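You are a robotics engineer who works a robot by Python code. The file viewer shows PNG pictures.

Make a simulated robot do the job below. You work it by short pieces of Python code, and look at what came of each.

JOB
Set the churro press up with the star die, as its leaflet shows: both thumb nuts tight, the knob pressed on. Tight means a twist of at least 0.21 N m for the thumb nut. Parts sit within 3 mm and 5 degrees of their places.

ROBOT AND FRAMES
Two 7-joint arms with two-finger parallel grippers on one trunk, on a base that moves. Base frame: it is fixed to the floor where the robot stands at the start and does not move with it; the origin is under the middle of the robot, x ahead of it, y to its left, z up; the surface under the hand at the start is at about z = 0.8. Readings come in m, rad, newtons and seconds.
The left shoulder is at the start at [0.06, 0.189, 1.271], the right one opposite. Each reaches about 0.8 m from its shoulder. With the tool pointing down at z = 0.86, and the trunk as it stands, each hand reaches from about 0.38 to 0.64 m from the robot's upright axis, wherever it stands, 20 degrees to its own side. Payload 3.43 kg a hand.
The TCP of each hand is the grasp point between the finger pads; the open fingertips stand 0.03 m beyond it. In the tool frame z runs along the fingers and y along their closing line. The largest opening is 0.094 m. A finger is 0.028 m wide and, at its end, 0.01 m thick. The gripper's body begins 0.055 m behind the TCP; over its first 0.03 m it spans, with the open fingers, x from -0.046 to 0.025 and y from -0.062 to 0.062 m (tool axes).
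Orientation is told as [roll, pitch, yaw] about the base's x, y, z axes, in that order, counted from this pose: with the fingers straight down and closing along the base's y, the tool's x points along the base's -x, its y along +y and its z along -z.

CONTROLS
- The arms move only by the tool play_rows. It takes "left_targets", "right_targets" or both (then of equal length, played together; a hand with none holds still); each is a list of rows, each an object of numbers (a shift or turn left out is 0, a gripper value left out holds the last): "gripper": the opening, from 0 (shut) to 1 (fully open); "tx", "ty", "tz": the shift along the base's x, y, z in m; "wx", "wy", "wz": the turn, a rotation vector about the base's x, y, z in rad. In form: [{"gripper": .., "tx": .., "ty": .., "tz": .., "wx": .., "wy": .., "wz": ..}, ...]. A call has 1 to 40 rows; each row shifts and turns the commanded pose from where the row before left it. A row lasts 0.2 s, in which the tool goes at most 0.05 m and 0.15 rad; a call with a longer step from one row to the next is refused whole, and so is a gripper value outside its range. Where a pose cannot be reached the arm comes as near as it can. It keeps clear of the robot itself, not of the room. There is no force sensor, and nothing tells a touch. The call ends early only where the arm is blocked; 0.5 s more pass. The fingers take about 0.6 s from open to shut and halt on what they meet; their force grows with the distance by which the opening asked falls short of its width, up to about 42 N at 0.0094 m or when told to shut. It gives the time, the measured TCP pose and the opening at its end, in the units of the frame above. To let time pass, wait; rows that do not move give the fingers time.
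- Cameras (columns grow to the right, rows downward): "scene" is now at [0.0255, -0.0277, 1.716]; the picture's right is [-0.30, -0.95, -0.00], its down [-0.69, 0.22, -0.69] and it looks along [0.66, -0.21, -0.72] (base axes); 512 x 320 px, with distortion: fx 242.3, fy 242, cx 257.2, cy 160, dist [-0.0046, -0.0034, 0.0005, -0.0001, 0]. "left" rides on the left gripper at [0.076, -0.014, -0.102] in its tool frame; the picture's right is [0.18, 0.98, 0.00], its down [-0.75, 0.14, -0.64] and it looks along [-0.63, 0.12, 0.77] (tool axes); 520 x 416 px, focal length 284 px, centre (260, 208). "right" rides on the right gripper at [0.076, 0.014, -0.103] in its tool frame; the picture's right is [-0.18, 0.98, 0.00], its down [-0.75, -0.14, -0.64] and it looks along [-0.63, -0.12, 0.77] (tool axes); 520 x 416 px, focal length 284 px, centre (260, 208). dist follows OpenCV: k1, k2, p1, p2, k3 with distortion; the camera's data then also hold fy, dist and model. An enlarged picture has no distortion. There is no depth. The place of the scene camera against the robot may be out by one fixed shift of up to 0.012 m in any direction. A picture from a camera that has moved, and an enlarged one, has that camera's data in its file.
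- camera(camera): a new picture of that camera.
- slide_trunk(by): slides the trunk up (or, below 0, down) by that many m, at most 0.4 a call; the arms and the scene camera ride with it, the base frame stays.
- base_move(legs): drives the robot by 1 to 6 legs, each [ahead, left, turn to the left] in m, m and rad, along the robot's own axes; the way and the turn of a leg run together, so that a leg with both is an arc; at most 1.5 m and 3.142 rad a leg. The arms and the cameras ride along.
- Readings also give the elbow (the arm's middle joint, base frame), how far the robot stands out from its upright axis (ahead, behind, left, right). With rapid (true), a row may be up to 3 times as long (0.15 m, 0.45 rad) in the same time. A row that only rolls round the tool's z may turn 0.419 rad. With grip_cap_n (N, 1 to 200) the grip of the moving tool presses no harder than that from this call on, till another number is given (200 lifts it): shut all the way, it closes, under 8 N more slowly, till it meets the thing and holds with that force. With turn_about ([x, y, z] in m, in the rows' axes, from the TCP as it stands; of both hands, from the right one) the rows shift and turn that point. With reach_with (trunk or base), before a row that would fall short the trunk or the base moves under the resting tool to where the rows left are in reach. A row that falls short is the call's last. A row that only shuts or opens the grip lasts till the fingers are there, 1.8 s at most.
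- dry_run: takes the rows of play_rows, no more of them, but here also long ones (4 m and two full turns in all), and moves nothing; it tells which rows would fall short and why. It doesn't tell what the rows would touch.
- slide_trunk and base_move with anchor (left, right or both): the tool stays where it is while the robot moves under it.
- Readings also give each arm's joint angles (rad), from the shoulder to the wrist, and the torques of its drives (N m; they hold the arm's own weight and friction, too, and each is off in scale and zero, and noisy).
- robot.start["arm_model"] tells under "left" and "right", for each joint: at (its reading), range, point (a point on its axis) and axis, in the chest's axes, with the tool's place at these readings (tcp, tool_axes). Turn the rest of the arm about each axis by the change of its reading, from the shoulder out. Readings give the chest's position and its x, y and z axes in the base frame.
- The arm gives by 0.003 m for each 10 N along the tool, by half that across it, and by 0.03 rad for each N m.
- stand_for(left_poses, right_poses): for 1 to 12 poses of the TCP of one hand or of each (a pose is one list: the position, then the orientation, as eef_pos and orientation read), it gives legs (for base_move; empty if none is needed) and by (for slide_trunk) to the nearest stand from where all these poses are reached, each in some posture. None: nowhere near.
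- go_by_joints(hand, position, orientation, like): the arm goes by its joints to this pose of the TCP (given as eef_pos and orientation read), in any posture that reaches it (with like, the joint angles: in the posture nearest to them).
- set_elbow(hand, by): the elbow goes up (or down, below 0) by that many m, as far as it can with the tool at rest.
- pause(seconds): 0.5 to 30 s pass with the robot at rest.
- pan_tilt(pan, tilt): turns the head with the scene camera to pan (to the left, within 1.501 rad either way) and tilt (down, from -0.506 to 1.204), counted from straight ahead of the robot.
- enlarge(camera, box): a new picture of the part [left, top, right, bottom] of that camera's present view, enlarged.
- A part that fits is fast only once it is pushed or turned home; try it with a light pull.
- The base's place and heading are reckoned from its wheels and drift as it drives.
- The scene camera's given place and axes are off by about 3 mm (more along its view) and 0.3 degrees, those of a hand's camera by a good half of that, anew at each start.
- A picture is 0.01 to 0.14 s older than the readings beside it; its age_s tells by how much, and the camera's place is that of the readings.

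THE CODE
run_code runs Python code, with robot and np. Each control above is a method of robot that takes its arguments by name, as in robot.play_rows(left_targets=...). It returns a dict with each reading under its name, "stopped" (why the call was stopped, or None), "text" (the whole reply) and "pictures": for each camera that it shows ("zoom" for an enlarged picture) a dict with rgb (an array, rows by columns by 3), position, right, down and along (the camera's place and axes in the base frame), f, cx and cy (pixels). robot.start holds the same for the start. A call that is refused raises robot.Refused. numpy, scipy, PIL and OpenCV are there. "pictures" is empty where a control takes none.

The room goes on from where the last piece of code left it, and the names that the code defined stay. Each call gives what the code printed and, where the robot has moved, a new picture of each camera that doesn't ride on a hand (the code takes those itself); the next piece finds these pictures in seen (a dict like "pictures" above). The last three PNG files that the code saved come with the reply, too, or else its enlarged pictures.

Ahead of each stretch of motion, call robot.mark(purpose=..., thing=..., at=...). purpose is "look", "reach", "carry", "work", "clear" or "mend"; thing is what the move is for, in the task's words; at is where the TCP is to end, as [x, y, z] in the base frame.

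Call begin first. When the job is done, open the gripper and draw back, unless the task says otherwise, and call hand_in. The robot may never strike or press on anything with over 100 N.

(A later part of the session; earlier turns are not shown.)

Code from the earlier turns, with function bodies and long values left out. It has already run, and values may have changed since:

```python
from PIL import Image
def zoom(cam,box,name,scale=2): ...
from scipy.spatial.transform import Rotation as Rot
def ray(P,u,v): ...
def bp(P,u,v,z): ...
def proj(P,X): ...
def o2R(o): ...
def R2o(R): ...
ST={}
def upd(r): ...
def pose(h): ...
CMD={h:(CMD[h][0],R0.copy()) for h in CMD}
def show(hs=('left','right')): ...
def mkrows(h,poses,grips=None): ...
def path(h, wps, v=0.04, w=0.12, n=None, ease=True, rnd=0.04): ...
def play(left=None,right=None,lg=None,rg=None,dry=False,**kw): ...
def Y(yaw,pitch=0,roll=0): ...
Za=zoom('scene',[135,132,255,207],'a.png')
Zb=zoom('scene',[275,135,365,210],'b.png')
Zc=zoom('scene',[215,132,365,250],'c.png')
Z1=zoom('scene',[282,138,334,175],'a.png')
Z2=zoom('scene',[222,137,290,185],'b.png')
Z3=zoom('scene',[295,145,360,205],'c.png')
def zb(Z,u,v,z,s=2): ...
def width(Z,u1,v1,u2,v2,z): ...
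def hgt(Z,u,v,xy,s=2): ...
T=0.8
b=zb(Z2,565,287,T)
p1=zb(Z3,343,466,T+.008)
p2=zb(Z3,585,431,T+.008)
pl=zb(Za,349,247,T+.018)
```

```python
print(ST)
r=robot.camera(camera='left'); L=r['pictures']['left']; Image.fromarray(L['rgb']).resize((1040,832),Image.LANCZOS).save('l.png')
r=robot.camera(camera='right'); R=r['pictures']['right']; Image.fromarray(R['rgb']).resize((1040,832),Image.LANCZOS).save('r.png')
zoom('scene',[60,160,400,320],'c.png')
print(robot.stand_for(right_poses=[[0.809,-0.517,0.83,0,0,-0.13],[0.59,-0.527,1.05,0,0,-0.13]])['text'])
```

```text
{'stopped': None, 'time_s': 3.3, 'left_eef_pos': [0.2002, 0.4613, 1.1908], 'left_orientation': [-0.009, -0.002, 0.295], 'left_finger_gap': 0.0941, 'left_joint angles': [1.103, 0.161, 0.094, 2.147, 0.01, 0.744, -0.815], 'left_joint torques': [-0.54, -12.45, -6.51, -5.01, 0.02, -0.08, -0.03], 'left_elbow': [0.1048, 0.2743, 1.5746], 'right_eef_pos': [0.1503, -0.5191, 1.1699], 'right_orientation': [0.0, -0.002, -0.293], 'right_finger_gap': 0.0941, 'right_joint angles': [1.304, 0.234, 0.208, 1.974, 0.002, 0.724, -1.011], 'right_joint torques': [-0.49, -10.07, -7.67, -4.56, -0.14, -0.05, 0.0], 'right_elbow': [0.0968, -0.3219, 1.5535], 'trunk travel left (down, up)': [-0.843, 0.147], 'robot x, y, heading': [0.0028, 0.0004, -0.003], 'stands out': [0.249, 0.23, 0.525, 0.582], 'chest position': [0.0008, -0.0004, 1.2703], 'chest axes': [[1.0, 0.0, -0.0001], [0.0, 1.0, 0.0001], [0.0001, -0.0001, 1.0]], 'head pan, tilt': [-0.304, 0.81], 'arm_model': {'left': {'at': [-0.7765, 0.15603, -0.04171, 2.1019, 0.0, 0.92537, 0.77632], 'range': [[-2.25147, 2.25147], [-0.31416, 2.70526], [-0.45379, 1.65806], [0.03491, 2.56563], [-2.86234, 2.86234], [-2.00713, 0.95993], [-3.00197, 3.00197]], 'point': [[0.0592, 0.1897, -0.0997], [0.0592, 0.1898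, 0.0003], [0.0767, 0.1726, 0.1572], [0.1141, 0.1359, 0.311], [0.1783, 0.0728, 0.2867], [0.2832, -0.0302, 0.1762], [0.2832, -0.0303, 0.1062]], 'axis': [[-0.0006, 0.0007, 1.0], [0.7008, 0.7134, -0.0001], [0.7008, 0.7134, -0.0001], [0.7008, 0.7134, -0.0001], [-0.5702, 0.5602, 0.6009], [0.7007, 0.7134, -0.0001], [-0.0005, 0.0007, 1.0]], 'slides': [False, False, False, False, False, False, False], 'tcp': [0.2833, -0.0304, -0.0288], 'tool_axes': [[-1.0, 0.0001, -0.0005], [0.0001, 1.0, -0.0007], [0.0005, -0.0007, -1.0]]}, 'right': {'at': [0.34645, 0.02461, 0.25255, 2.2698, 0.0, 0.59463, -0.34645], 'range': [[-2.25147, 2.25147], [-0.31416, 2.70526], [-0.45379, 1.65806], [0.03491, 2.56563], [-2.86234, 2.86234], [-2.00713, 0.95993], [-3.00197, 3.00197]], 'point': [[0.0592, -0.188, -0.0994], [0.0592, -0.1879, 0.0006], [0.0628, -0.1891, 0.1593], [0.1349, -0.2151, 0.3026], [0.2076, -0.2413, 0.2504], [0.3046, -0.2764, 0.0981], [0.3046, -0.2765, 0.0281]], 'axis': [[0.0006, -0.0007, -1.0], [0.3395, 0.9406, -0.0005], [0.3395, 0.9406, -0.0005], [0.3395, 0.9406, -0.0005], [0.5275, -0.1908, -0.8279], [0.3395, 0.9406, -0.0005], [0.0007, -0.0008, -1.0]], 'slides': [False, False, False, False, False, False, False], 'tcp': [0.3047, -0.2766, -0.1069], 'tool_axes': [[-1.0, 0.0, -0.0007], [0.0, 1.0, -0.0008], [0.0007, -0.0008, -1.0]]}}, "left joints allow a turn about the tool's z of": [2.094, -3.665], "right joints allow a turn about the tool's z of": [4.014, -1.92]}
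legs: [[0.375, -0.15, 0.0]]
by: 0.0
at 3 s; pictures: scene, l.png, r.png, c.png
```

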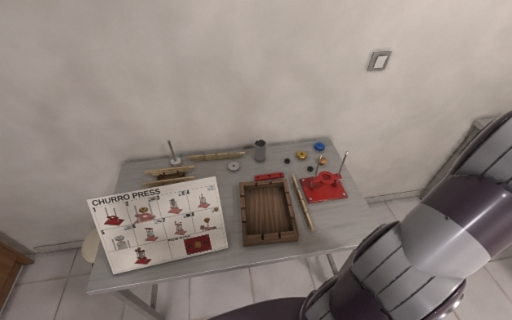

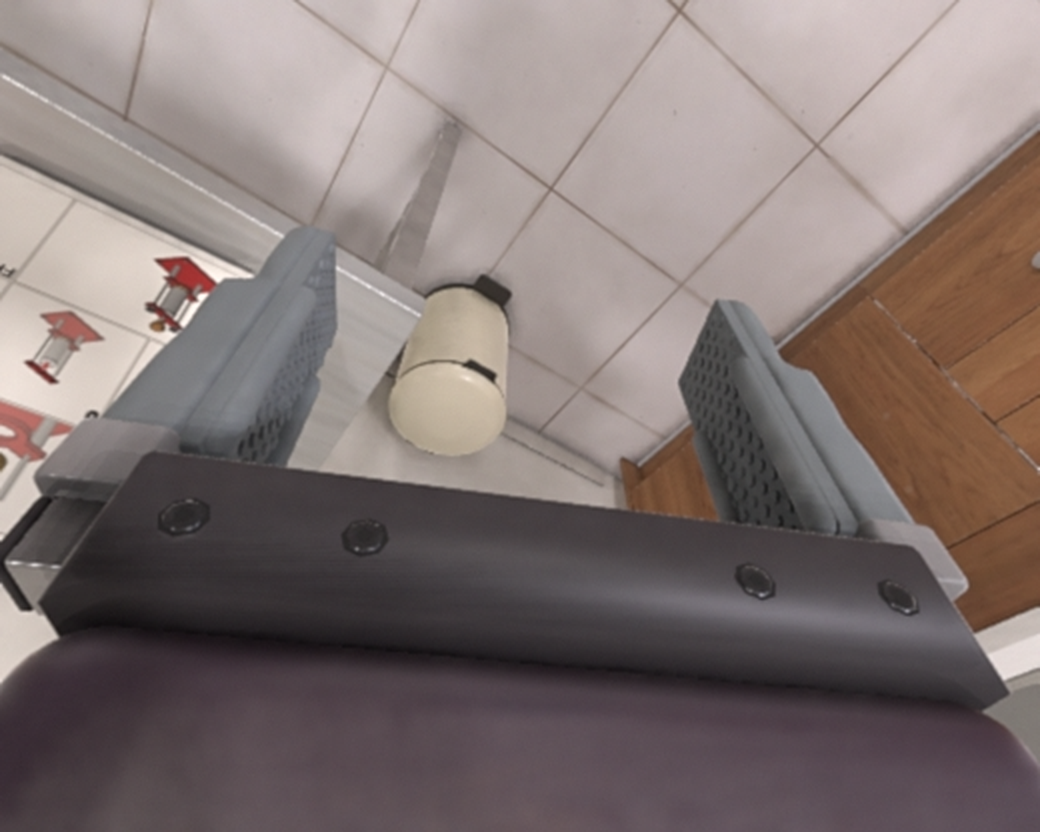

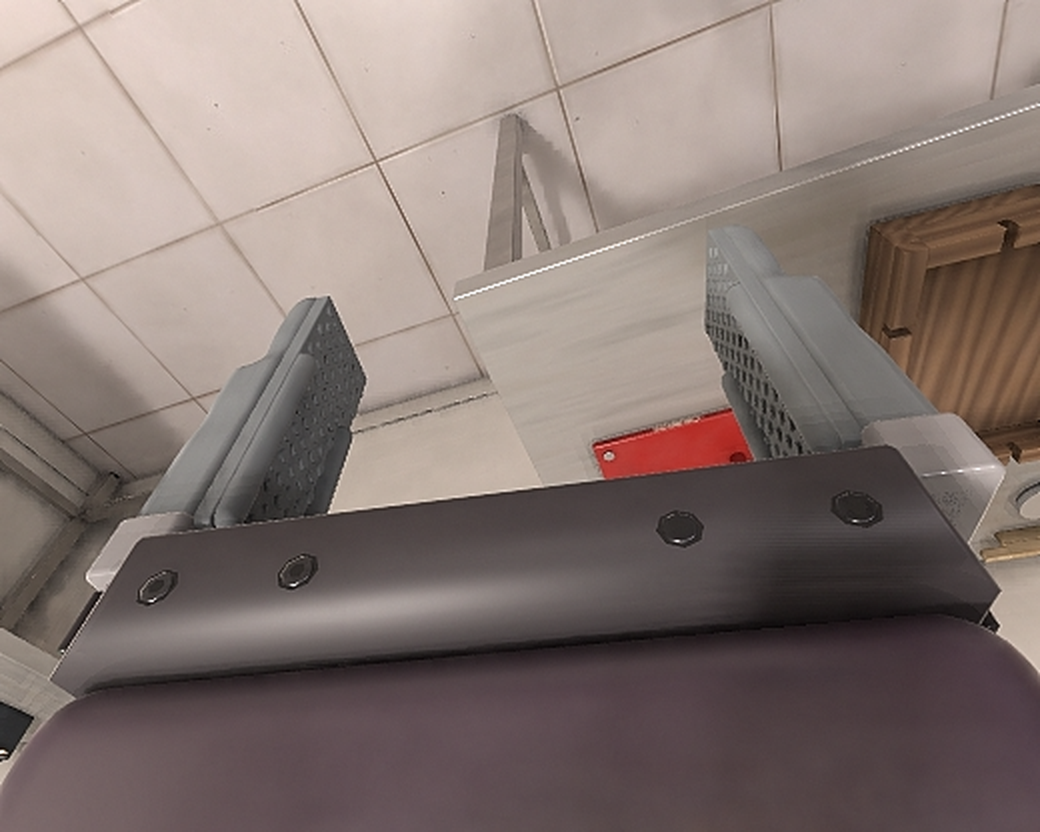

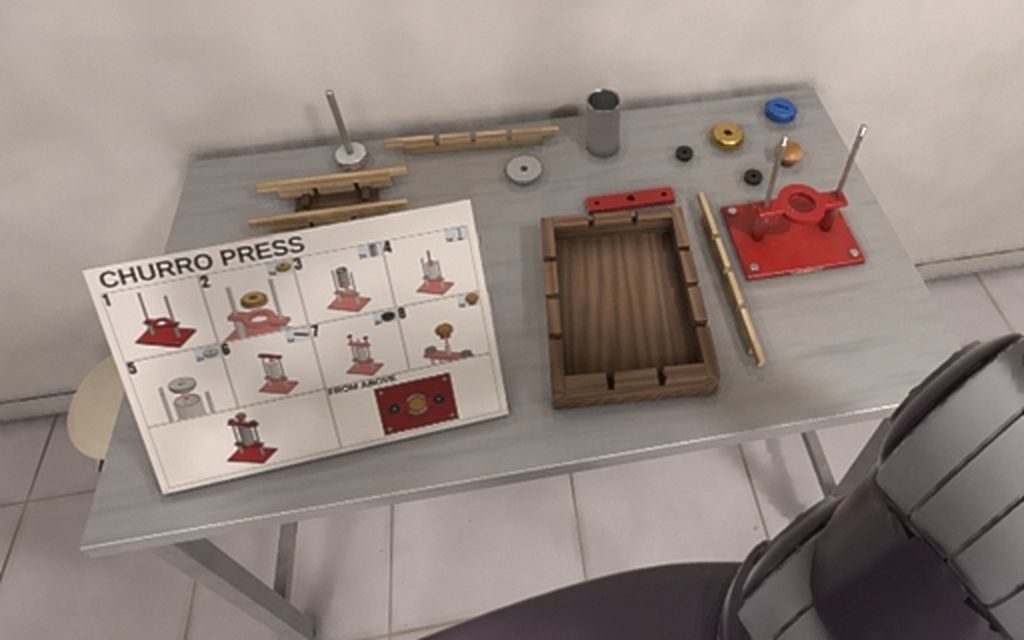

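```python
from scipy.optimize import least_squares
AM=robot.start['arm_model']
def fk(h,q,joints=False):
    m=AM[h]; Rr=np.eye(3); t=np.zeros(3); pts=[]
    for i in range(7):
        a=np.array(m['axis'][i]); a=a/np.linalg.norm(a); p=np.array(m['point'][i])
        pts.append(Rr@p+t)
        Ri=Rot.from_rotvec(a*(q[i]-m['at'][i])).as_matrix()
        t=Rr@(p-Ri@p)+t; Rr=Rr@Ri
    P=Rr@np.array(m['tcp'])+t; Q=Rr@np.array(m['tool_axes']).T
    return (P,Q,pts) if joints else (P,Q)
for h in('left','right'):
    P,Q=fk(h,ST[h+'_joint angles']); print(P+ST['chest position'],R2o(Q),ST[h+'_eef_pos'])
for y in(-0.05,-0.15):
  rows=[dict(tx=0.25,ty=0.52+y,tz=-0.2),dict(tz=-0.15)]+[dict(tx=-0.02)]*16
  r=robot.dry_run(right_targets=rows); print(y,r['text'])
```

```text
[0.19925506 0.46186775 1.190664  ] [-0.00878516 -0.0022247   0.29546107] [0.2002, 0.4613, 1.1908]
[ 0.15042456 -0.51808313  1.16995015] [-0.00127765 -0.00276289 -0.29449529] [0.1503, -0.5191, 1.1699]
-0.05 right hand would fall short: row 14, 15, 16, 17, 18 (row 14: the arm would meet the robot's body; short by 0.017 m and 0.0 rad; another posture of the arm reaches the last pose; with reach_with the robot looks for a place from which the rows are in reach)
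-0.15 right hand would fall short: row 15, 16, 17, 18 (row 15: the arm would meet the robot's body; short by 0.01 m and 0.0 rad; the last pose is in reach with the trunk moved by 0.05 m; with reach_with the robot looks for a place from which the rows are in reach)
at 3 s; pictures: scene
```

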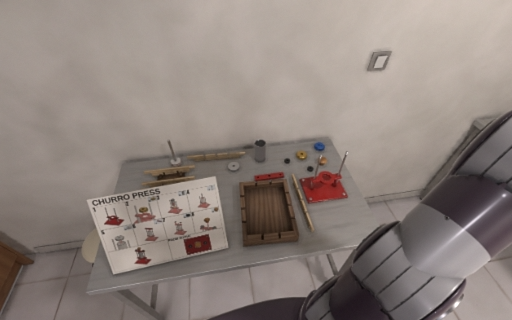

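```python
for y in(0.0,-0.1):
 for z in(0.72,0.64,0.56):
  rows=[dict(tx=0.25,ty=0.52+y,tz=-0.2),dict(tx=-0.12,tz=z-0.97)]+[dict(tx=-0.02)]*12
  r=robot.dry_run(right_targets=rows); print(y,z,r['text'][:230])
print(r.keys())
```

```text
0.0 0.72 right hand would fall short: row 7, 8, 9, 10, 11, 12, 13, 14 (row 7: the arm would meet the robot's body; short by 0.01 m and 0.0 rad; another posture of the arm reaches the last pose; with reach_with the robot looks for a place f
0.0 0.64 right hand would fall short: row 5, 6, 7, 8, 9, 10, 11, 12, 13, 14 (row 5: the arm would meet the robot's body; short by 0.016 m and 0.0 rad; the last pose is in reach with the trunk moved by -0.05 m; with reach_with the robot loo
0.0 0.56 right hand would fall short: row 2, 3, 4, 5, 6, 7, 8, 9, 10, 11, 12, 13, 14 (row 2: the arm would meet the robot's body; short by 0.059 m and 0.0 rad; the last pose is in reach with the trunk moved by -0.15 m; with reach_with the 
-0.1 0.72 right hand would fall short: row 10, 11, 12, 13, 14 (row 10: the arm would meet the robot's body; short by 0.016 m and 0.0 rad; another posture of the arm reaches the last pose; with reach_with the robot looks for a place from whi
-0.1 0.64 right hand would fall short: row 9, 10, 11, 12, 13, 14 (row 9: the arm would meet the robot's body; short by 0.019 m and 0.0 rad; another posture of the arm reaches the last pose; with reach_with the robot looks for a place from w
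-0.1 0.56 right hand would fall short: row 2, 3, 4, 5, 6, 7, 8, 9, 10, 11, 12, 13, 14 (row 2: the arm would meet the robot's body; short by 0.024 m and 0.0 rad; another posture of the arm reaches the last pose; with reach_with the robot loo
dict_keys(['stopped', 'text', 'right hand would fall short', 'pictures'])
at 3 s; pictures: scene
```

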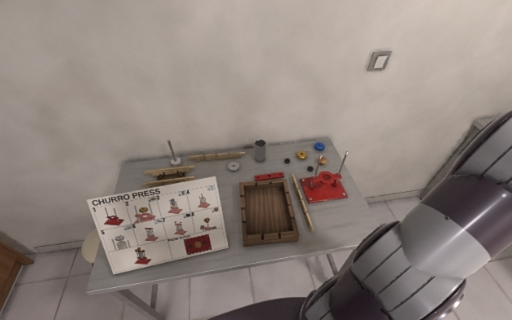

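```python
for y in(0.0,-0.08):
 for z in(0.79,0.74):
  Q=Y(0,0.6); w=Rot.from_matrix(Q@CMD['right'][1].T).as_rotvec()
  rows=[dict(tx=0.25,ty=0.52+y,tz=-0.2),dict(tx=-0.18,tz=z-0.97,wx=w[0],wy=w[1],wz=w[2])]+[dict(tx=-0.02)]*12
  r=robot.dry_run(right_targets=rows); print(y,z,r['text'][:200])
print(Y(0,0.6)[:,2])
```

```text
0.0 0.79 right hand would fall short: row 11, 12, 13, 14 (row 11: the arm would meet the robot's body; short by 0.022 m and 0.0 rad; no clear posture reaches the last pose from here; it does with the base -0.0
0.0 0.74 right hand would fall short: row 9, 10, 11, 12, 13, 14 (row 9: the arm would meet the robot's body; short by 0.01 m and 0.0 rad; no clear posture reaches the last pose from here; it does with the base
-0.08 0.79 right hand would fall short: row 11, 13, 14 (row 11: the arm would meet the robot's body; short by 0.005 m and 0.0 rad; no clear posture reaches the last pose from here; it does with the base 0.0 m ah
-0.08 0.74 right hand would fall short: row 12, 13, 14 (row 12: the arm would meet the robot's body; short by 0.021 m and 0.0 rad; the last pose is in reach with the trunk moved by 0.1 m; with reach_with the rob
[-0.56464247  0.         -0.82533561]
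at 3 s; pictures: scene
```

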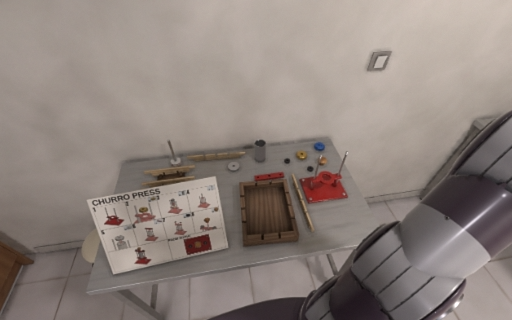

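```python
S0=seen['scene']
for z in(0.9,0.95,1.0): print(z,bp(S0,87,200,z).round(3),bp(S0,216,177,z).round(3),np.linalg.norm(bp(S0,87,200,z)-bp(S0,216,177,z)))
print('leg R',bp(R,513/2,117/2,0),'leg L',bp(L,450/2,123/2,0))
print('table corner',bp(R,456/2,297/2,0.8))
TH=-0.131
def Tl(phi,psi): # tool tilted forward by phi (deg), pointing to azimuth psi (deg, from the table's normal)
    return Y(TH+np.radians(psi),-np.radians(phi))
def ik(h,p,Q,chest,hd=0,q0=None):
    m=AM[h]; lo,hi=np.array(m['range']).T; Rb=Rot.from_euler('z',hd).as_matrix()
    pl=Rb.T@(np.array(p)-chest); Ql=Rb.T@Q
    q0=np.clip(np.array(ST[h+'_joint angles']) if q0 is None else q0,lo+.02,hi-.02)
    def res(q):
        P,Qq=fk(h,q); return np.r_[(P-pl)*10,Rot.from_matrix(Qq@Ql.T).as_rotvec(),1e-3*(q-q0)]
    s=least_squares(res,q0,bounds=(lo+.015,hi-.015)); P,Qq,pts=fk(h,s.x,True)
    return s.x,np.linalg.norm(P-pl),[Rb@x+chest for x in pts]
tests=[('right','die',[0.803,-0.509,0.838],Tl(42,-50)),('right','die@',[0.58,-0.526,0.915],Tl(42,0)),('right','barrel',[0.862,-0.305,0.925],Tl(5,0)),('right','barrel@',[0.59,-0.527,1.17],Tl(5,-35)),
('right','cap',[0.841,-0.159,0.835],Tl(0,20)),('right','bridge',[0.727,-0.308,0.832],Tl(0,90)),('right','nut1',[0.799,-0.432,0.832],Tl(0,0)),('right','nut2',[0.714,-0.521,0.832],Tl(0,-60)),('right','knob',[0.73,-0.594,0.845],Tl(0,-60)),
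('left','plunger',[0.948,0.115,0.96],Tl(45,10)),('left','pl@',[0.586,-0.517,1.06],Tl(45,-60)),('left','pl@hi',[0.586,-0.517,1.2],Tl(45,-60))]
for bx,by,hd in[(0.27,-0.096,0),(0.285,-0.09,-0.05)]:
  print(bx,by,hd)
  for h,n,p,Q in tests:
    q,e,pts=ik(h,p,Q,np.array([bx,by,1.27]),hd,np.array([0,0.8,0.4,0.8,0,0.5,0])); print(' ',h,n,round(e,4),q.round(2),'elbow',pts[3].round(2),'wrist',pts[5].round(2))
```

```text
0.9 [0.759 0.462 0.9  ] [ 0.722 -0.057  0.9  ] 0.5202191392198411
0.95 [0.714 0.432 0.95 ] [ 0.679 -0.055  0.95 ] 0.48834687238858016
1.0 [0.669 0.402 1.   ] [ 0.636 -0.053  1.   ] 0.45647460555731917
leg R [ 0.32058657 -0.62359409  0.        ] leg L [0.4609796  0.42338693 0.        ]
table corner [ 0.27835929 -0.65271426  0.8       ]
0.27 -0.096 0
  right die 0.0 [ 0.27  1.2   1.24  0.05 -1.45  0.47  2.03] elbow [ 0.54 -0.34  1.18] wrist [ 0.73 -0.39  0.99]
  right die@ 0.0 [ 1.1   0.67  1.03  1.57 -0.86 -0.81 -0.14] elbow [ 0.44 -0.51  1.34] wrist [ 0.44 -0.51  1.07]
  right barrel 0.0 [ 0.04  1.14  0.45  0.78 -0.01  0.68  0.1 ] elbow [ 0.63 -0.29  1.3 ] wrist [ 0.84 -0.3   1.13]
  right barrel@ 0.0 [ 0.75  0.03  0.57  1.76  0.    0.7  -0.01] elbow [ 0.42 -0.37  1.54] wrist [ 0.58 -0.51  1.37]
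  right cap 0.0 [-0.24  1.58  0.21  0.53  0.    0.82  0.02] elbow [ 0.63 -0.21  1.2 ] wrist [ 0.84 -0.16  1.04]
  right bridge 0.0 [ 0.06  1.03  0.77  1.04  0.    0.31 -1.5 ] elbow [ 0.61 -0.3   1.28] wrist [ 0.73 -0.31  1.04]
  right nut1 0.0 [ 0.31  1.37  0.43  0.7   0.    0.64 -0.17] elbow [ 0.62 -0.37  1.23] wrist [ 0.8  -0.43  1.04]
  right nut2 0.0 [0.55 1.2  0.6  0.86 0.   0.49 0.63] elbow [ 0.58 -0.44  1.26] wrist [ 0.71 -0.52  1.04]
  right knob 0.0 [0.66 1.39 0.38 0.67 0.   0.71 0.52] elbow [ 0.57 -0.47  1.23] wrist [ 0.73 -0.59  1.05]
  left plunger 0.0 [ 0.03  1.    0.69  0.83  0.06 -0.16 -0.05] elbow [0.62 0.1  1.3 ] wrist [0.8  0.11 1.1 ]
  left pl@ 0.0 [-1.17  0.91  0.56  0.79  0.05  0.1  -0.06] elbow [ 0.44 -0.17  1.35] wrist [ 0.53 -0.38  1.2 ]
  left pl@hi 0.0 [-1.17  0.68  0.46  0.87  0.02  0.34 -0.02] elbow [ 0.43 -0.14  1.43] wrist [ 0.53 -0.38  1.34]
0.285 -0.09 -0.05
  right die 0.0 [ 0.23  1.18  1.27  0.05 -1.48  0.46  2.05] elbow [ 0.55 -0.34  1.19] wrist [ 0.73 -0.39  0.99]
  right die@ 0.0 [ 1.07  0.68  1.02  1.57 -0.89 -0.81 -0.15] elbow [ 0.44 -0.51  1.34] wrist [ 0.44 -0.51  1.07]
  right barrel 0.0 [-0.01  1.11  0.47  0.81 -0.01  0.66  0.1 ] elbow [ 0.64 -0.29  1.3 ] wrist [ 0.84 -0.3   1.13]
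  right barrel@ 0.0 [ 0.72  0.02  0.57  1.76  0.    0.7  -0.03] elbow [ 0.42 -0.37  1.54] wrist [ 0.58 -0.51  1.37]
  right cap 0.0 [-0.29  1.53  0.26  0.57  0.    0.78  0.02] elbow [ 0.63 -0.21  1.21] wrist [ 0.84 -0.16  1.04]
  right bridge 0.0 [ 0.02  1.01  0.78  1.06  0.    0.29 -1.51] elbow [ 0.62 -0.3   1.29] wrist [ 0.73 -0.31  1.04]
  right nut1 0.0 [ 0.26  1.35  0.45  0.72  0.    0.63 -0.18] elbow [ 0.62 -0.37  1.24] wrist [ 0.8  -0.43  1.04]
  right nut2 0.0 [0.51 1.19 0.61 0.87 0.   0.48 0.61] elbow [ 0.58 -0.44  1.26] wrist [ 0.71 -0.52  1.04]
  right knob 0.0 [0.62 1.38 0.39 0.68 0.   0.69 0.51] elbow [ 0.57 -0.47  1.24] wrist [ 0.73 -0.59  1.05]
  left plunger 0.0 [ 0.08  0.9   0.78  0.91  0.05 -0.24 -0.04] elbow [0.63 0.1  1.32] wrist [0.8  0.11 1.1 ]
  left pl@ 0.0 [-1.17  1.15 -0.07  1.31  0.67 -0.04 -0.64] elbow [ 0.46 -0.19  1.38] wrist [ 0.53 -0.38  1.2 ]
  left pl@hi 0.0 [-1.17  0.64  0.49  0.9  -0.09  0.33  0.11] elbow [ 0.44 -0.14  1.43] wrist [ 0.53 -0.38  1.34]
at 3 s; pictures: none, as the robot has not moved
```

```python
OLD=dict(Z1=Z1,Z2=Z2,Z3=Z3,Za=Za,Zb=Zb,Zc=Zc)
robot.mark(purpose='reach',thing='star die',at=[0.418,-0.615,1.17])
r=upd(robot.base_move(legs=[[0.268,-0.096,0.0]])); show(); print(r['text'][-400:])
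```

```text
left [0.4708 0.3662 1.1919] [-0.003  0.     0.295] gap 0.0941 q [1.1, 0.161, 0.094, 2.147, 0.005, 0.742, -0.808] tq [0.05, -12.26, -6.78, -5.05, 0.03, -0.02, -0.01]
right [ 0.421  -0.6138  1.1699] [-0.002  0.    -0.296] gap 0.0941 q [1.302, 0.232, 0.208, 1.976, 0.0, 0.724, -1.007] tq [0.12, -9.75, -8.09, -5.04, -0.12, 0.09, 0.03]
t 5.8 base [0.2712, -0.0945, 0.0] trunk [-0.843, 0.147] stopped None
, -1.007]
right_joint torques: [0.12, -9.75, -8.09, -5.04, -0.12, 0.09, 0.03]
right_elbow: [0.3653, -0.4145, 1.5571]
trunk travel left (down, up): [-0.843, 0.147]
robot x, y, heading: [0.2712, -0.0945, 0.0]
stands out: [0.251, 0.24, 0.524, 0.583]
chest position: [0.2693, -0.0945, 1.2703]
chest axes: [[1.0, -0.001, -0.001], [0.001, 1.0, 0.0007], [0.001, -0.0007, 1.0]]
head pan, tilt: [-0.304, 0.81]
at 6 s; pictures: scene
```

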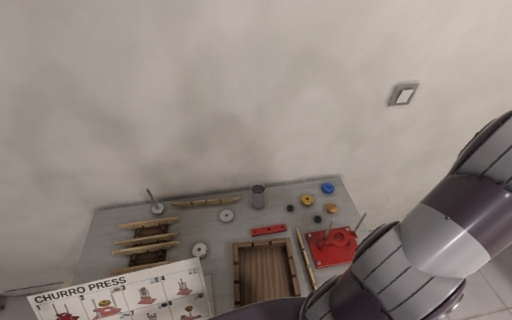

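```python
N0=zoom('scene',[170,228,255,281],'a.png')
N1=zoom('scene',[268,176,353,229],'b.png')
N2=zoom('scene',[292,208,377,270],'c.png')
print(N1['f'],N2['f'],N1['position'])
```

```text
1457.9 1244.9 [ 0.295  -0.1217  1.716 ]
at 6 s; pictures: a.png, b.png, c.png
```

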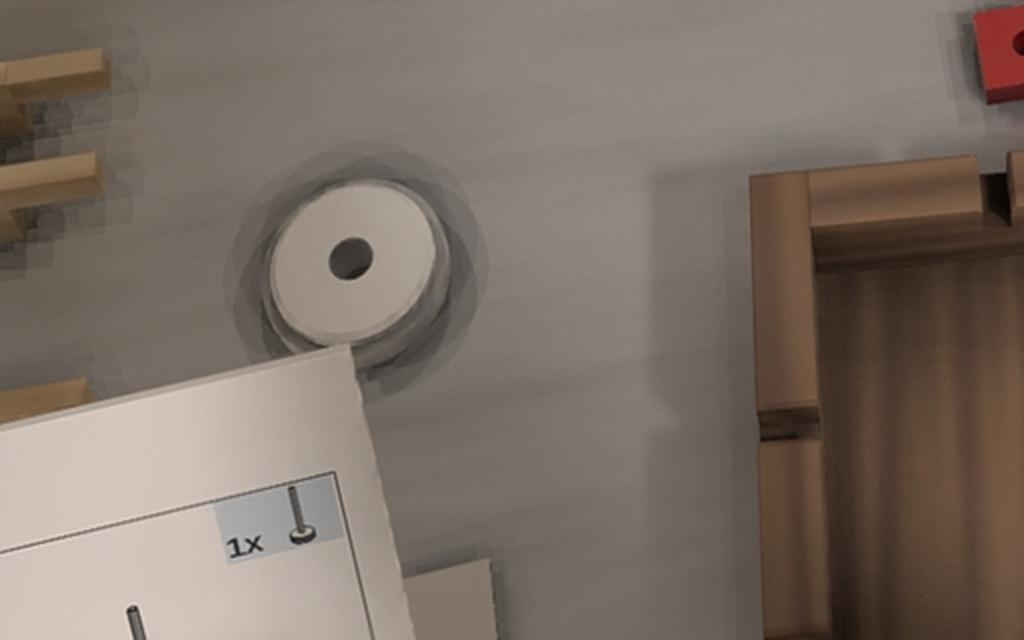

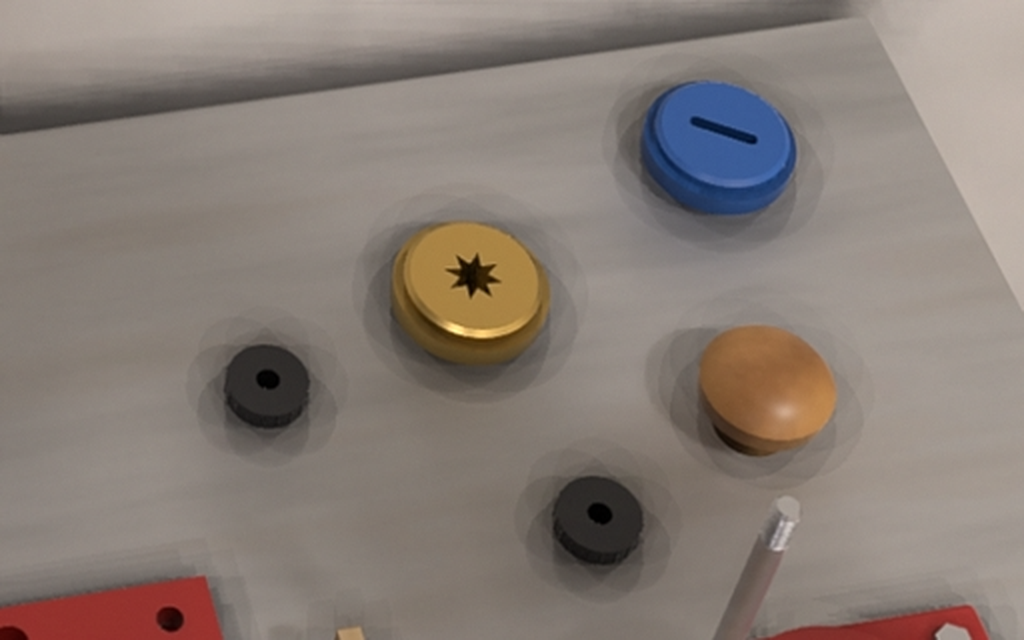

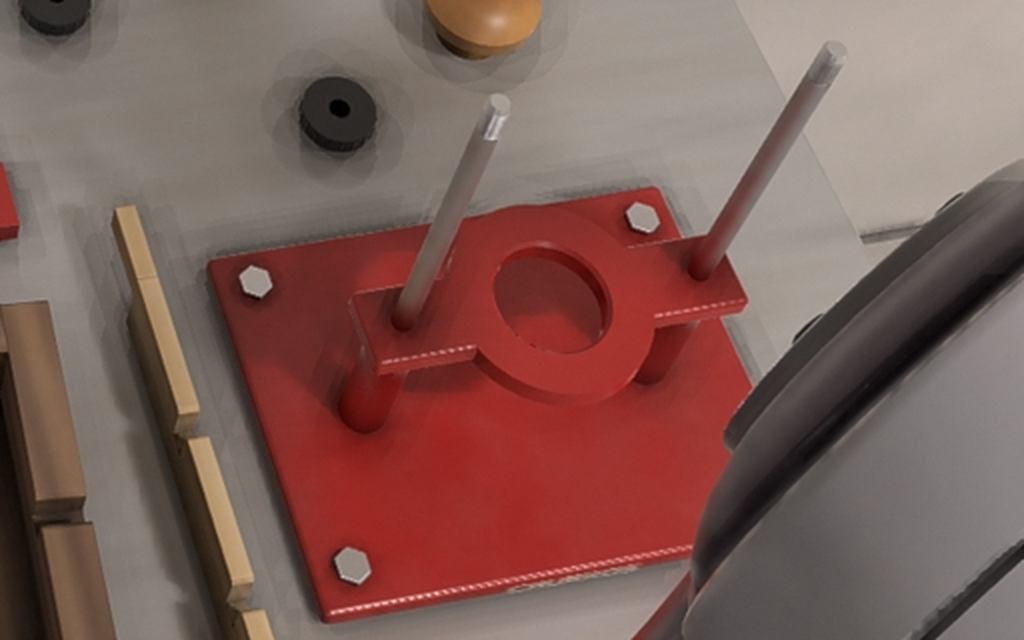

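```python
def tri(obs):
    A=np.zeros((3,3));b=np.zeros(3);ls=[]
    for P,u,v in obs:
        d=ray(P,u/2,v/2);M=np.eye(3)-np.outer(d,d);A+=M;b+=M@np.array(P['position']);ls.append((M,np.array(P['position'])))
    X=np.linalg.solve(A,b); return X.round(4),[round(float(np.linalg.norm(M@(X-o)))*1000,2) for M,o in ls]
print('die',tri([(Z1,404,274),(N1,472,275)]))
print('nut1',tri([(Z1,154,385),(N1,268,378)]))
print('nut2',tri([(Z1,551,522),(N1,600,513)]))
print('post1',tri([(Z1,733,292),(N1,787,507)]))
print('post2',tri([(Z3,721,70),(N2,834,52)]))
print('bolt',tri([(Z3,253,372),(N2,256,281)]),tri([(Z3,330,573),(N2,352,565)]))
print('corner',tri([(Z1,892,22),(N1,866,17)]))
print('barhole',tri([(Z2,836,498),(N1,170,618)]))
print('yoke',tri([(Z3,352,388),(N2,379,362)]),tri([(Z3,663,345),(N2,746,301)]))
# finger profile in the tool frame, from the right camera
Pc=robot.camera(camera='right')['pictures']['right']; p,Q=pose('right')
def totool(P,p,Q):
    d=dict(P); d['position']=Q.T@(np.array(P['position'])-p)
    for k in('right','down','along'): d[k]=Q.T@np.array(P[k])
    return d
Pt=totool(Pc,p,Q); print(Pt['position'],Pt['along'],Pt['right'])
def onplane(P,u,v,ax,val):
    d=ray(P,u/2,v/2);o=np.array(P['position']);return (o+d*(val-o[ax])/d[ax]).round(4)
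for u,v in[(708,232),(745,226),(770,252),(780,276),(820,277),(850,322),(915,420),(862,445)]: print((u,v),onplane(Pt,u,v,0,0.014))
for u,v in[(708,232),(704,328),(722,374),(760,458),(330,297),(367,378),(350,430)]: print((u,v),onplane(Pt,u,v,1,0.047 if u>500 else -0.047))
zoom('right',[330,95,520,245],'a.png');
```

```text
die (array([ 0.8187, -0.5217,  0.8111]), [0.79, 0.79])
nut1 (array([ 0.8046, -0.4344,  0.8035]), [0.55, 0.55])
nut2 (array([ 0.7186, -0.5241,  0.8034]), [0.52, 0.52])
post1 (array([ 0.6022, -0.4748,  1.0254]), [0.76, 0.76])
post2 (array([ 0.5858, -0.5844,  1.027 ]), [1.03, 1.03])
bolt (array([ 0.6601, -0.4579,  0.8038]), [0.68, 0.68]) (array([ 0.551 , -0.443 ,  0.8032]), [0.76, 0.76])
corner (array([ 0.8991, -0.7408,  0.7879]), [0.04, 0.04])
barhole (array([ 0.7271, -0.3658,  0.802 ]), [0.64, 0.64])
yoke (array([ 0.5917, -0.4605,  0.8731]), [0.92, 0.92]) (array([ 0.5722, -0.5954,  0.8747]), [0.53, 0.53])
[ 0.07846355  0.01402734 -0.10202826] [-0.63175078 -0.11871823  0.76603897] [-0.18587725  0.98254977 -0.0010651 ]
(708, 232) [0.014  0.0502 0.0376]
(745, 226) [0.014  0.0592 0.0373]
(770, 252) [0.014  0.0601 0.0215]
(780, 276) [0.014  0.0584 0.01  ]
(820, 277) [0.014  0.0654 0.0069]
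(850, 322) [ 0.014   0.0638 -0.0107]
(915, 420) [ 0.014   0.0614 -0.038 ]
(862, 445) [ 0.014   0.0524 -0.0416]
(708, 232) [0.0198 0.047  0.0251]
(704, 328) [-0.0072  0.047   0.0268]
(722, 374) [-0.0094  0.047   0.0092]
(760, 458) [-0.01    0.047  -0.0191]
(330, 297) [ 0.0182 -0.047   0.0298]
(367, 378) [-0.0083 -0.047   0.0302]
(350, 430) [-0.0088 -0.047   0.008 ]
at 6 s; pictures: a.png
```

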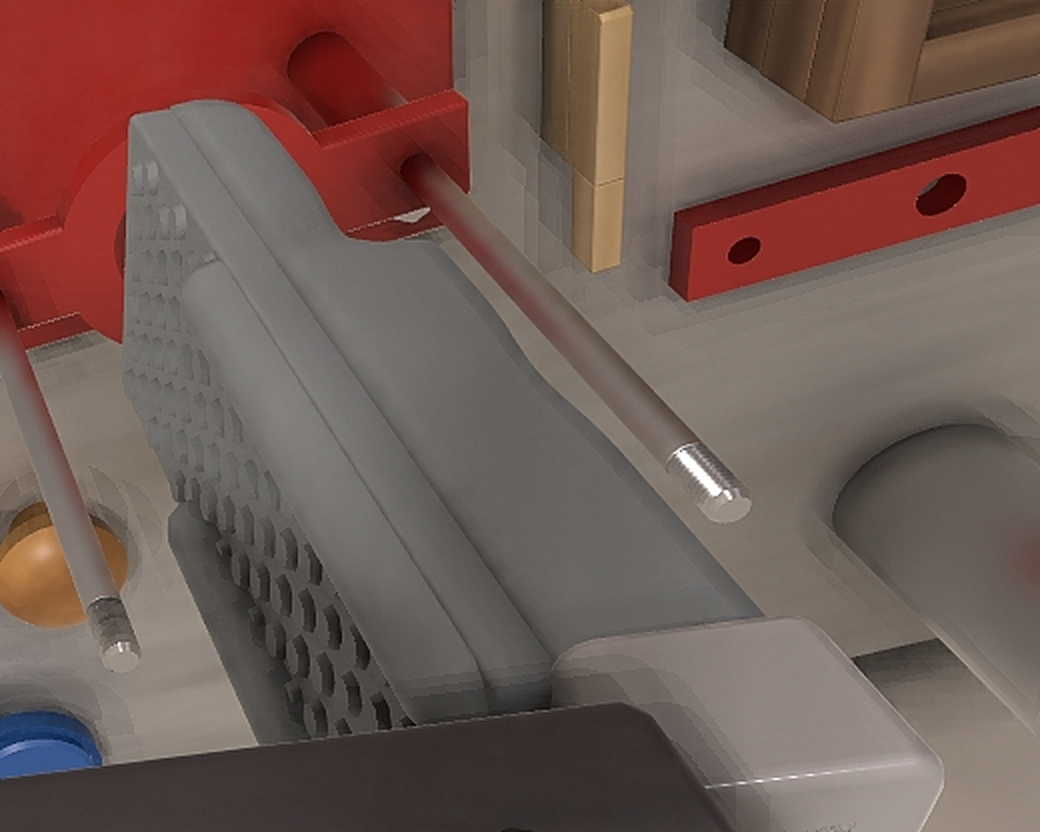

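```python
from PIL import ImageDraw
def projd(P,X):
    q=np.array(X,float)-np.array(P['position']); z=q@np.array(P['along'])
    return np.array([P['cx']+P['f']*(q@np.array(P['right']))/z,P['cy']+P.get('fy',P['f'])*(q@np.array(P['down']))/z])
def look(cam,X,w=87,name=None):
    P=robot.camera(camera=cam)['pictures'][cam]; H,W=P['rgb'].shape[:2]; u,v=projd(P,X); hh=w*H/W
    l=int(np.clip(u-w/2,0,W-w)); t=int(np.clip(v-hh/2,0,H-hh-1))
    Z=robot.enlarge(camera=cam,box=[l,t,l+int(w),t+int(round(hh))])['pictures']['zoom']; Z=dict(Z); Z['cam']=cam
    if cam!='scene': Z['tool']=pose(cam)
    if name: sv(Z,name)
    return Z
def sv(Z,name,s=2):
    im=Image.fromarray(Z['rgb']); im.resize((im.width*s,im.height*s),Image.LANCZOS).save(name)
def full(cam,name=None):
    P=dict(robot.camera(camera=cam)['pictures'][cam]); P['cam']=cam
    if cam!='scene': P['tool']=pose(cam)
    if name: sv(P,name)
    return P
def boxpts(xr,yr,zr,st=0.007):
    g=[np.linspace(a,b,max(2,int(abs(b-a)/st)+1)) for a,b in(xr,yr,zr)]
    G=np.stack(np.meshgrid(*g,indexing='ij'),-1); m=np.zeros(G.shape[:3],bool); m[[0,-1]]=1;m[:,[0,-1]]=1;m[:,:,[0,-1]]=1
    return G[m]
def handpts(h,gap):
    g=gap/2; out={}
    out['finger']=np.vstack([boxpts((-.014,.014),(s*g,s*(g+t)),zr,.005) for s in(1,-1) for t,zr in((.011,(.008,.03)),(.017,(-.04,.008)))])
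    out['carr']=np.vstack([boxpts((-.022,.022),(s*g,s*(g+.024)),(-.056,-.036)) for s in(1,-1)])
    out['body']=boxpts((-.046,.025),(-.064,.064),(-.11,-.055))
    out['wrist']=np.array([[.052*np.cos(a),.052*np.sin(a),z] for a in np.linspace(0,6.28,32) for z in np.arange(-.26,-.099,.01)])
    s=1 if h=='right' else -1
    out['cam']=np.vstack([np.array([.083,.014*s,-.111])+boxpts((-.021,.021),(-.02,.02),(-.021,.021)),boxpts((.04,.08),(s*.003,s*.022),(-.14,-.11))])
    return out
TZ=0.793
OBS=dict(post1=(.602,-.475,.004,1.028),post2=(.586,-.584,.004,1.028),barrel=(.871,-.307,.029,.905),knob=(.737,-.599,.024,.832),blue=(.851,-.643,.029,.815),
 nut1=(.805,-.434,.016,.805),nut2=(.719,-.524,.016,.805),cap=(.85,-.16,.029,.81),plunger=(.967,.117,.006,.955))
SEG=dict(slat=((.695,-.416),(.397,-.376),.005,.825),trayB=((.708,-.165),(.662,-.36),.012,.835),trayR=((.662,-.36),(.40,-.30),.012,.835),yoke=((.603,-.468),(.585,-.591),.016,.876),
 leaf=((.61,.39),(.58,-.06),.03,1.07),slatB=((.957,.055),(.897,-.235),.005,.835),bridge=((.742,-.252),(.727,-.366),.015,.803))
def clear_pts(Pw,skip=()):
    best=(Pw[:,2].min()-TZ,'table') if 'table' not in skip else (9,'')
    d=(0.985-(Pw[:,0]*.991-Pw[:,1]*.131)).min()
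    if d<best[0]: best=(d,'wall')
    for n,(x,y,r,zt) in OBS.items():
        if n in skip: continue
        d=np.hypot(np.maximum(np.hypot(Pw[:,0]-x,Pw[:,1]-y)-r,0),np.maximum(Pw[:,2]-zt,0)).min()
        if d<best[0]: best=(d,n)
    for n,(a,b,r,zt) in SEG.items():
        if n in skip: continue
        a=np.array(a);b=np.array(b);t=np.clip((Pw[:,:2]-a)@(b-a)/((b-a)@(b-a)),0,1)
        d=np.hypot(np.maximum(np.linalg.norm(Pw[:,:2]-a-t[:,None]*(b-a),axis=1)-r,0),np.maximum(Pw[:,2]-zt,0)).min()
        if d<best[0]: best=(d,n)
    return best
def check(h,poses,gap=0.094,skip=(),held=None,verbose=False):
    hp=handpts(h,gap)
    if held is not None: hp['held']=held
    q=np.array(ST[h+'_joint angles']); ch=np.array(ST['chest position']); worst={}
    for i,(p,Q) in enumerate(poses):
        q,e,pts=ik(h,p,Q,ch,0,q)
        parts={k:v@Q.T+p for k,v in hp.items()}
        ax=pts[3]-pts[5]; u=np.cross(ax,[0,0,1.]);u/=np.linalg.norm(u);w=np.cross(ax,u);w/=np.linalg.norm(w)
        parts['fore']=np.array([pts[5]+t*ax+.052*(np.cos(a)*u+np.sin(a)*w) for t in np.linspace(0,1,20) for a in np.linspace(0,6.28,20)])
        for k,v in parts.items():
            d,n=clear_pts(v,skip)
            if k not in worst or d<worst[k][0]: worst[k]=(round(float(d),3),n,i)
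        if verbose or e>0.002: print(i,p.round(3),q.round(2),round(e,4))
    print(worst,'q end',q.round(2))
V0=dict(full=full('right'),p1=look('right',[.602,-.475,1.025]),p2=look('right',[.586,-.584,1.025]),br=look('right',[.73,-.34,.80],w=110),bolt=look('right',[.535,-.53,.80],w=200))
Qd=Tl(42,-50); die0=np.array([.818,-.521,.803]); fw=np.array([Qd[0,2],Qd[1,2],0]);fw/=np.linalg.norm(fw)
gd=die0-0.010*fw; gd[2]=TZ+.0317+.004
B=gd-0.11*Qd[:,2]+[0,0,.03]
ps=path('right',[([.69,-.43,1.13],Tl(28,-38)),(B,Qd)],v=.045)
print(len(ps),B); check('right',ps); play(right=ps,dry=True)
check('right',[(B+(gd-B)*t,Qd) for t in np.linspace(0,1,6)],gap=.078,skip=('table',))
```

```text
19 [ 0.77308648 -0.45048429  0.94044593]
{'finger': (0.063, 'post1', 14), 'carr': (0.056, 'post1', 15), 'body': (0.065, 'post1', 15), 'wrist': (0.091, 'post1', 16), 'cam': (0.104, 'trayB', 18), 'fore': (0.127, 'post1', 18)} q end [ 0.14  0.51  1.59  0.46 -1.48  0.54  2.19]
right hand would fall short: row 14, 15, 16, 17, 18, 19 (row 14: joint 6 at its end (1 is at the shoulder); short by 0.005 m and 0.0 rad; no clear posture reaches the last pose from here; it does with the base 0.2 m ahead and 0.0 to the left; with reach_with the robot looks for a place from which the rows are in reach)
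{'finger': (0.03, 'nut2', 5), 'carr': (0.036, 'nut2', 5), 'body': (0.048, 'nut1', 5), 'wrist': (0.064, 'slat', 5), 'cam': (0.029, 'bridge', 5), 'fore': (0.083, 'post1', 5)} q end [ 0.27  1.48  0.25  1.11  1.07 -0.53 -0.42]
at 6 s; pictures: scene, 056_zoom.png, 058_zoom.png, 060_zoom.png
```

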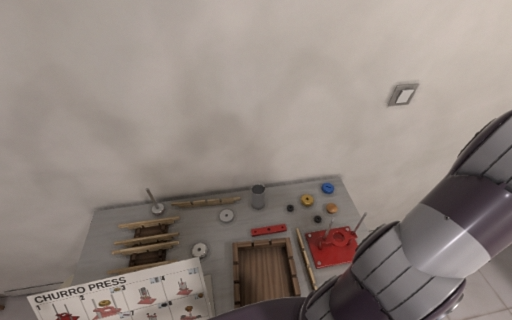

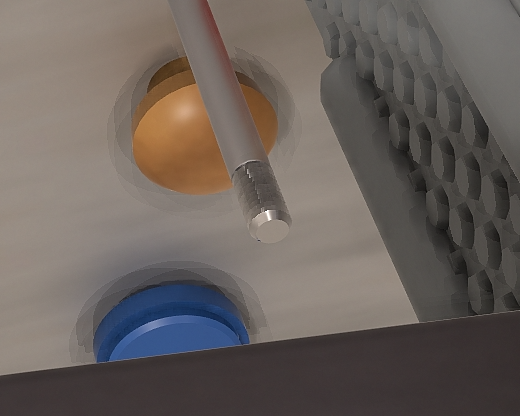

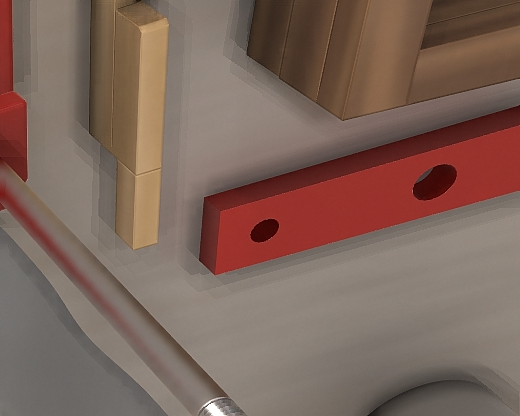

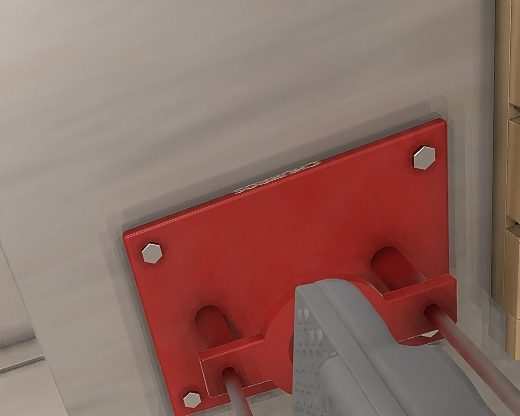

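```python
def sync(hs=('left','right')):
    for h in hs: CMD[h]=pose(h)
sync()
ps=path('right',[([.69,-.44,1.13],Tl(28,-38)),(B,Qd)],v=.045)
print(len(ps),B); check('right',ps); play(right=ps,dry=True)
ps2=ps+[(B+(gd-B)*t,Qd) for t in np.linspace(.2,1,5)]
play(right=ps2,dry=True);
```

```text
14 [ 0.77308648 -0.45048429  0.94044593]
{'finger': (0.063, 'post1', 9), 'carr': (0.054, 'post1', 10), 'body': (0.063, 'post1', 10), 'wrist': (0.09, 'post1', 11), 'cam': (0.104, 'trayB', 13), 'fore': (0.127, 'post1', 13)} q end [ 0.14  0.51  1.59  0.46 -1.48  0.54  2.18]
every row is in reach
every row is in reach
at 6 s; pictures: scene
```

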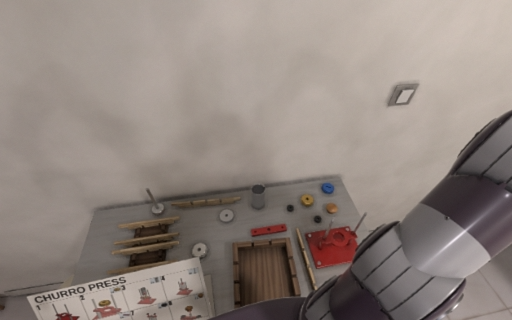

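```python
H0=dict(p=look('scene',[.594,-.53,.95],85),die=look('scene',[.79,-.52,.8],85),barrel=look('scene',[.82,-.3,.85],85),cap=look('scene',[.85,-.16,.8],85),pl=look('scene',[.967,.117,.87],85),br=look('scene',[.735,-.31,.8],85))
Qp=Tl(42,0); ring=np.array([.594,-.5295,.875])
gp=ring-0.01*np.array([.991,-.131,0])+[0,0,.035]
def seq(h,start,wps,**k):
    old=CMD[h]; CMD[h]=start
    try: return path(h,wps,**k)
    finally: CMD[h]=old
def coarse(ps,n): 
    idx=np.unique(np.linspace(0,len(ps)-1,n+1).round().astype(int)[1:]); return [ps[i] for i in idx]
carry=seq('right',(gd,Qd),[(gd+[-.02,.02,.15],Qd),([.72,-.49,1.10],Tl(42,-30)),(gp+[0,0,.19],Qp),(gp,Qp)])
print(len(carry))
play(right=ps+[(gd,Qd)]+coarse(carry,24),dry=True);
```

```text
19
right hand would fall short: row 24, 25, 26, 27, 28, 29, 30, 31, 32, 33 (row 24: joint 2, 5 at its end (1 is at the shoulder); short by 0.019 m and 0.07 rad; another posture of the arm reaches the last pose; with reach_with the robot looks for a place from which the rows are in reach)
at 6 s; pictures: scene, 073_zoom.png, 075_zoom.png, 077_zoom.png
```

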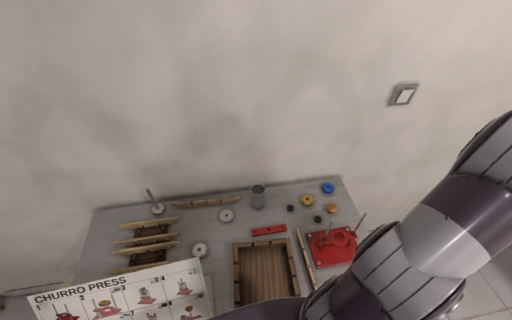

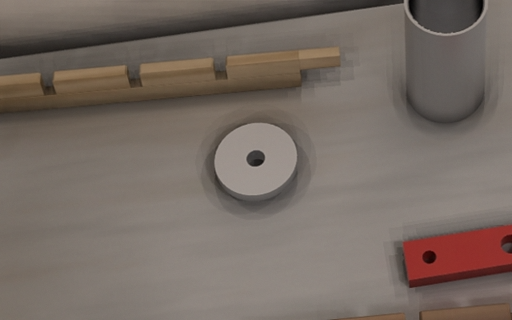

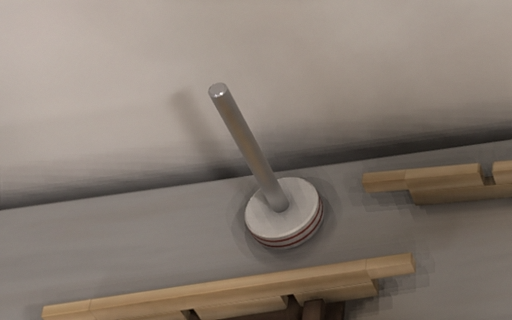

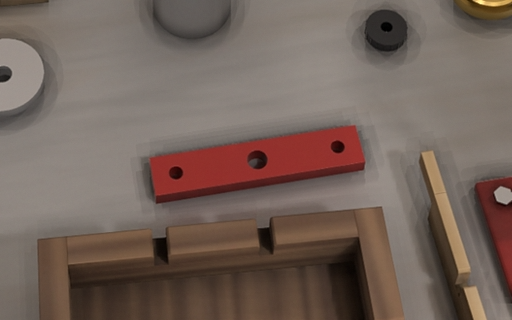

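```python
ch=np.array(ST['chest position']); sh=ch+np.array([.0592,-.188,0])
def inplane(p,phi,h='right',roll=0):
    s=np.array(ST['chest position'])+np.array([.0592,-.188 if h=='right' else .189,0])
    az=np.arctan2(p[1]-s[1],p[0]-s[0]); return Y(az,-np.radians(phi))@Rot.from_euler('z',roll).as_matrix()
M1=np.array([.53,-.57,1.15]); M2=np.array([.66,-.47,1.11])
for phi1,phi2 in[(25,48),(32,52)]:
    ps=path('right',[(M1,inplane(M1,phi1)),(M2,inplane(M2,phi2)),([.735,-.44,1.04],Tl(47,-38)),(B,Qd)],v=.045,w=.13)
    print(len(ps)); check('right',ps,verbose=True)
    play(right=ps+[(gd,Qd)]+coarse(carry,38-len(ps)),dry=True);
```

```text
18
0 [ 0.427 -0.611  1.169] [ 1.29  0.23  0.21  1.98  0.02  0.7  -0.97] 0.0
1 [ 0.441 -0.606  1.166] [ 1.26  0.2   0.23  2.02  0.07  0.63 -0.91] 0.0
2 [ 0.458 -0.599  1.163] [ 1.22  0.17  0.25  2.07  0.14  0.53 -0.82] 0.0
3 [ 0.474 -0.592  1.16 ] [ 1.18  0.13  0.27  2.11  0.2   0.43 -0.73] 0.0
4 [ 0.491 -0.585  1.157] [ 1.12  0.11  0.3   2.16  0.25  0.31 -0.64] 0.0
5 [ 0.508 -0.579  1.154] [ 1.06  0.09  0.31  2.2   0.3   0.2  -0.51] 0.0
6 [ 0.525 -0.572  1.151] [ 0.98  0.14  0.24  2.29  0.26  0.06 -0.31] 0.0
7 [ 0.55  -0.555  1.144] [ 0.9   0.17  0.21  2.37 -0.11 -0.11  0.11] 0.0
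8 [ 0.576 -0.534  1.136] [ 0.8   0.18  0.27  2.39 -0.07 -0.28  0.08] 0.0
9 [ 0.603 -0.514  1.127] [ 0.71  0.2   0.33  2.4  -0.04 -0.45  0.05] 0.0
10 [ 0.63  -0.493  1.119] [ 0.62  0.24  0.38  2.39 -0.02 -0.61  0.03] 0.0
11 [ 0.657 -0.473  1.111] [ 0.53  0.3   0.44  2.35 -0.   -0.77  0.  ] 0.0
12 [ 0.686 -0.46   1.086] [ 0.37  0.42  0.45  2.25  0.25 -0.8  -0.01] 0.0
13 [ 0.716 -0.448  1.058] [ 0.23  0.56  0.42  2.12  0.51 -0.78 -0.03] 0.0
14 [ 0.741 -0.442  1.026] [ 0.16  0.71  0.38  1.98  0.71 -0.75 -0.07] 0.0
15 [ 0.756 -0.446  0.986] [ 0.15  0.86  0.34  1.84  0.84 -0.7  -0.1 ] 0.0
16 [ 0.768 -0.449  0.954] [ 0.14  0.99  0.3   1.72  0.95 -0.66 -0.16] 0.0
17 [ 0.773 -0.45   0.94 ] [ 0.14  1.05  0.28  1.67  1.01 -0.64 -0.19] 0.0
{'finger': (0.059, 'post1', 13), 'carr': (0.05, 'post1', 13), 'body': (0.057, 'post1', 13), 'wrist': (0.087, 'post1', 15), 'cam': (0.098, 'post1', 12), 'fore': (0.129, 'post1', 17)} q end [ 0.14  1.05  0.28  1.67  1.01 -0.64 -0.19]
every row is in reach
18
0 [ 0.427 -0.612  1.169] [ 1.29  0.23  0.21  1.98  0.03  0.69 -0.98] 0.0
1 [ 0.439 -0.606  1.167] [ 1.27  0.19  0.23  2.03  0.09  0.61 -0.94] 0.0
2 [ 0.455 -0.6    1.164] [ 1.24  0.15  0.26  2.08  0.18  0.5  -0.9 ] 0.0
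3 [ 0.471 -0.594  1.161] [ 1.2   0.11  0.29  2.13  0.29  0.38 -0.87] 0.0
4 [ 0.487 -0.587  1.158] [ 1.16  0.06  0.35  2.17  0.43  0.26 -0.87] 0.0
5 [ 0.503 -0.581  1.155] [ 1.1  -0.04  0.51  2.14  0.62  0.15 -0.91] 0.0
6 [ 0.519 -0.575  1.152] [ 1.02 -0.2   0.75  2.05  0.76  0.07 -0.88] 0.0
7 [ 0.538 -0.564  1.147] [ 0.93 -0.16  0.71  2.13 -0.04 -0.12  0.04] 0.0
8 [ 0.567 -0.541  1.139] [ 0.83 -0.16  0.77  2.15 -0.05 -0.27  0.06] 0.0
9 [ 0.596 -0.519  1.13 ] [ 0.73 -0.15  0.84  2.14 -0.03 -0.42  0.04] 0.0
10 [ 0.625 -0.497  1.121] [ 0.63 -0.11  0.9   2.11 -0.02 -0.57  0.03] 0.0
11 [ 0.654 -0.475  1.112] [ 0.53 -0.06  0.97  2.06 -0.   -0.71  0.01] 0.0
12 [ 0.684 -0.46   1.088] [ 0.37  0.07  0.96  1.95  0.26 -0.73 -0.05] 0.0
13 [ 0.714 -0.448  1.059] [ 0.24  0.25  0.9   1.82  0.56 -0.7  -0.11] 0.0
14 [ 0.74  -0.441  1.027] [ 0.16  0.45  0.83  1.68  0.8  -0.67 -0.18] 0.0
15 [ 0.755 -0.446  0.987] [ 0.15  0.63  0.77  1.55  0.92 -0.64 -0.22] 0.0
16 [ 0.768 -0.449  0.955] [ 0.14  0.79  0.7   1.44  1.04 -0.62 -0.27] 0.0
17 [ 0.773 -0.45   0.94 ] [ 0.14  0.85  0.67  1.39  1.1  -0.61 -0.3 ] 0.0
{'finger': (0.059, 'post1', 13), 'carr': (0.049, 'post1', 13), 'body': (0.056, 'post1', 13), 'wrist': (0.087, 'post1', 15), 'cam': (0.094, 'post1', 12), 'fore': (0.128, 'post1', 17)} q end [ 0.14  0.85  0.67  1.39  1.1  -0.61 -0.3 ]
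right hand would fall short: row 8, 9, 10, 11, 12, 13, 14, 15, 16, 17, 18, 19, 20, 21, 22, 23, 24, 25, 26, 27 (row 8: joint 2 at its end (1 is at the shoulder); short by 0.01 m and 0.035 rad; another posture of the arm reaches the last pose; with reach_with the robot looks for a place from which the rows are in reach)
at 6 s; pictures: scene
```

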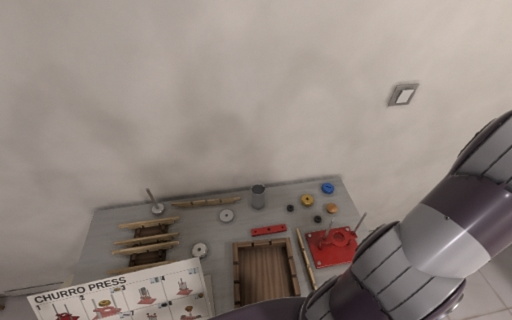

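```python
ps=path('right',[(M1,inplane(M1,23)),(M2,inplane(M2,44)),([.735,-.435,1.04],Tl(44,-38)),(B,Qd)],v=.045,w=.13)
r=play(right=ps+[(gd,Qd)]+coarse(carry,38-len(ps)),dry=True)
if 'every row' in r['text']:
    robot.mark(purpose='reach',thing='star die',at=[float(x) for x in gd])
    play(right=ps,rg=list(np.linspace(1,.85,len(ps)))); show(['right'])
    V1=dict(full=full('right','a.png'),die=look('right',[.818,-.521,.805],w=130,name='b.png'))
    print(totool(V1['full'],*pose('right'))['position'])
```

```text
right hand would fall short: row 11, 12, 13, 14, 15, 16, 17, 18, 19, 20, 21, 22, 23, 24, 25, 26, 27 (row 11: joint 2, 5 at its end (1 is at the shoulder); short by 0.037 m and 0.122 rad; another posture of the arm reaches the last pose; with reach_with the robot looks for a place from which the rows are in reach)
at 6 s; pictures: scene
```

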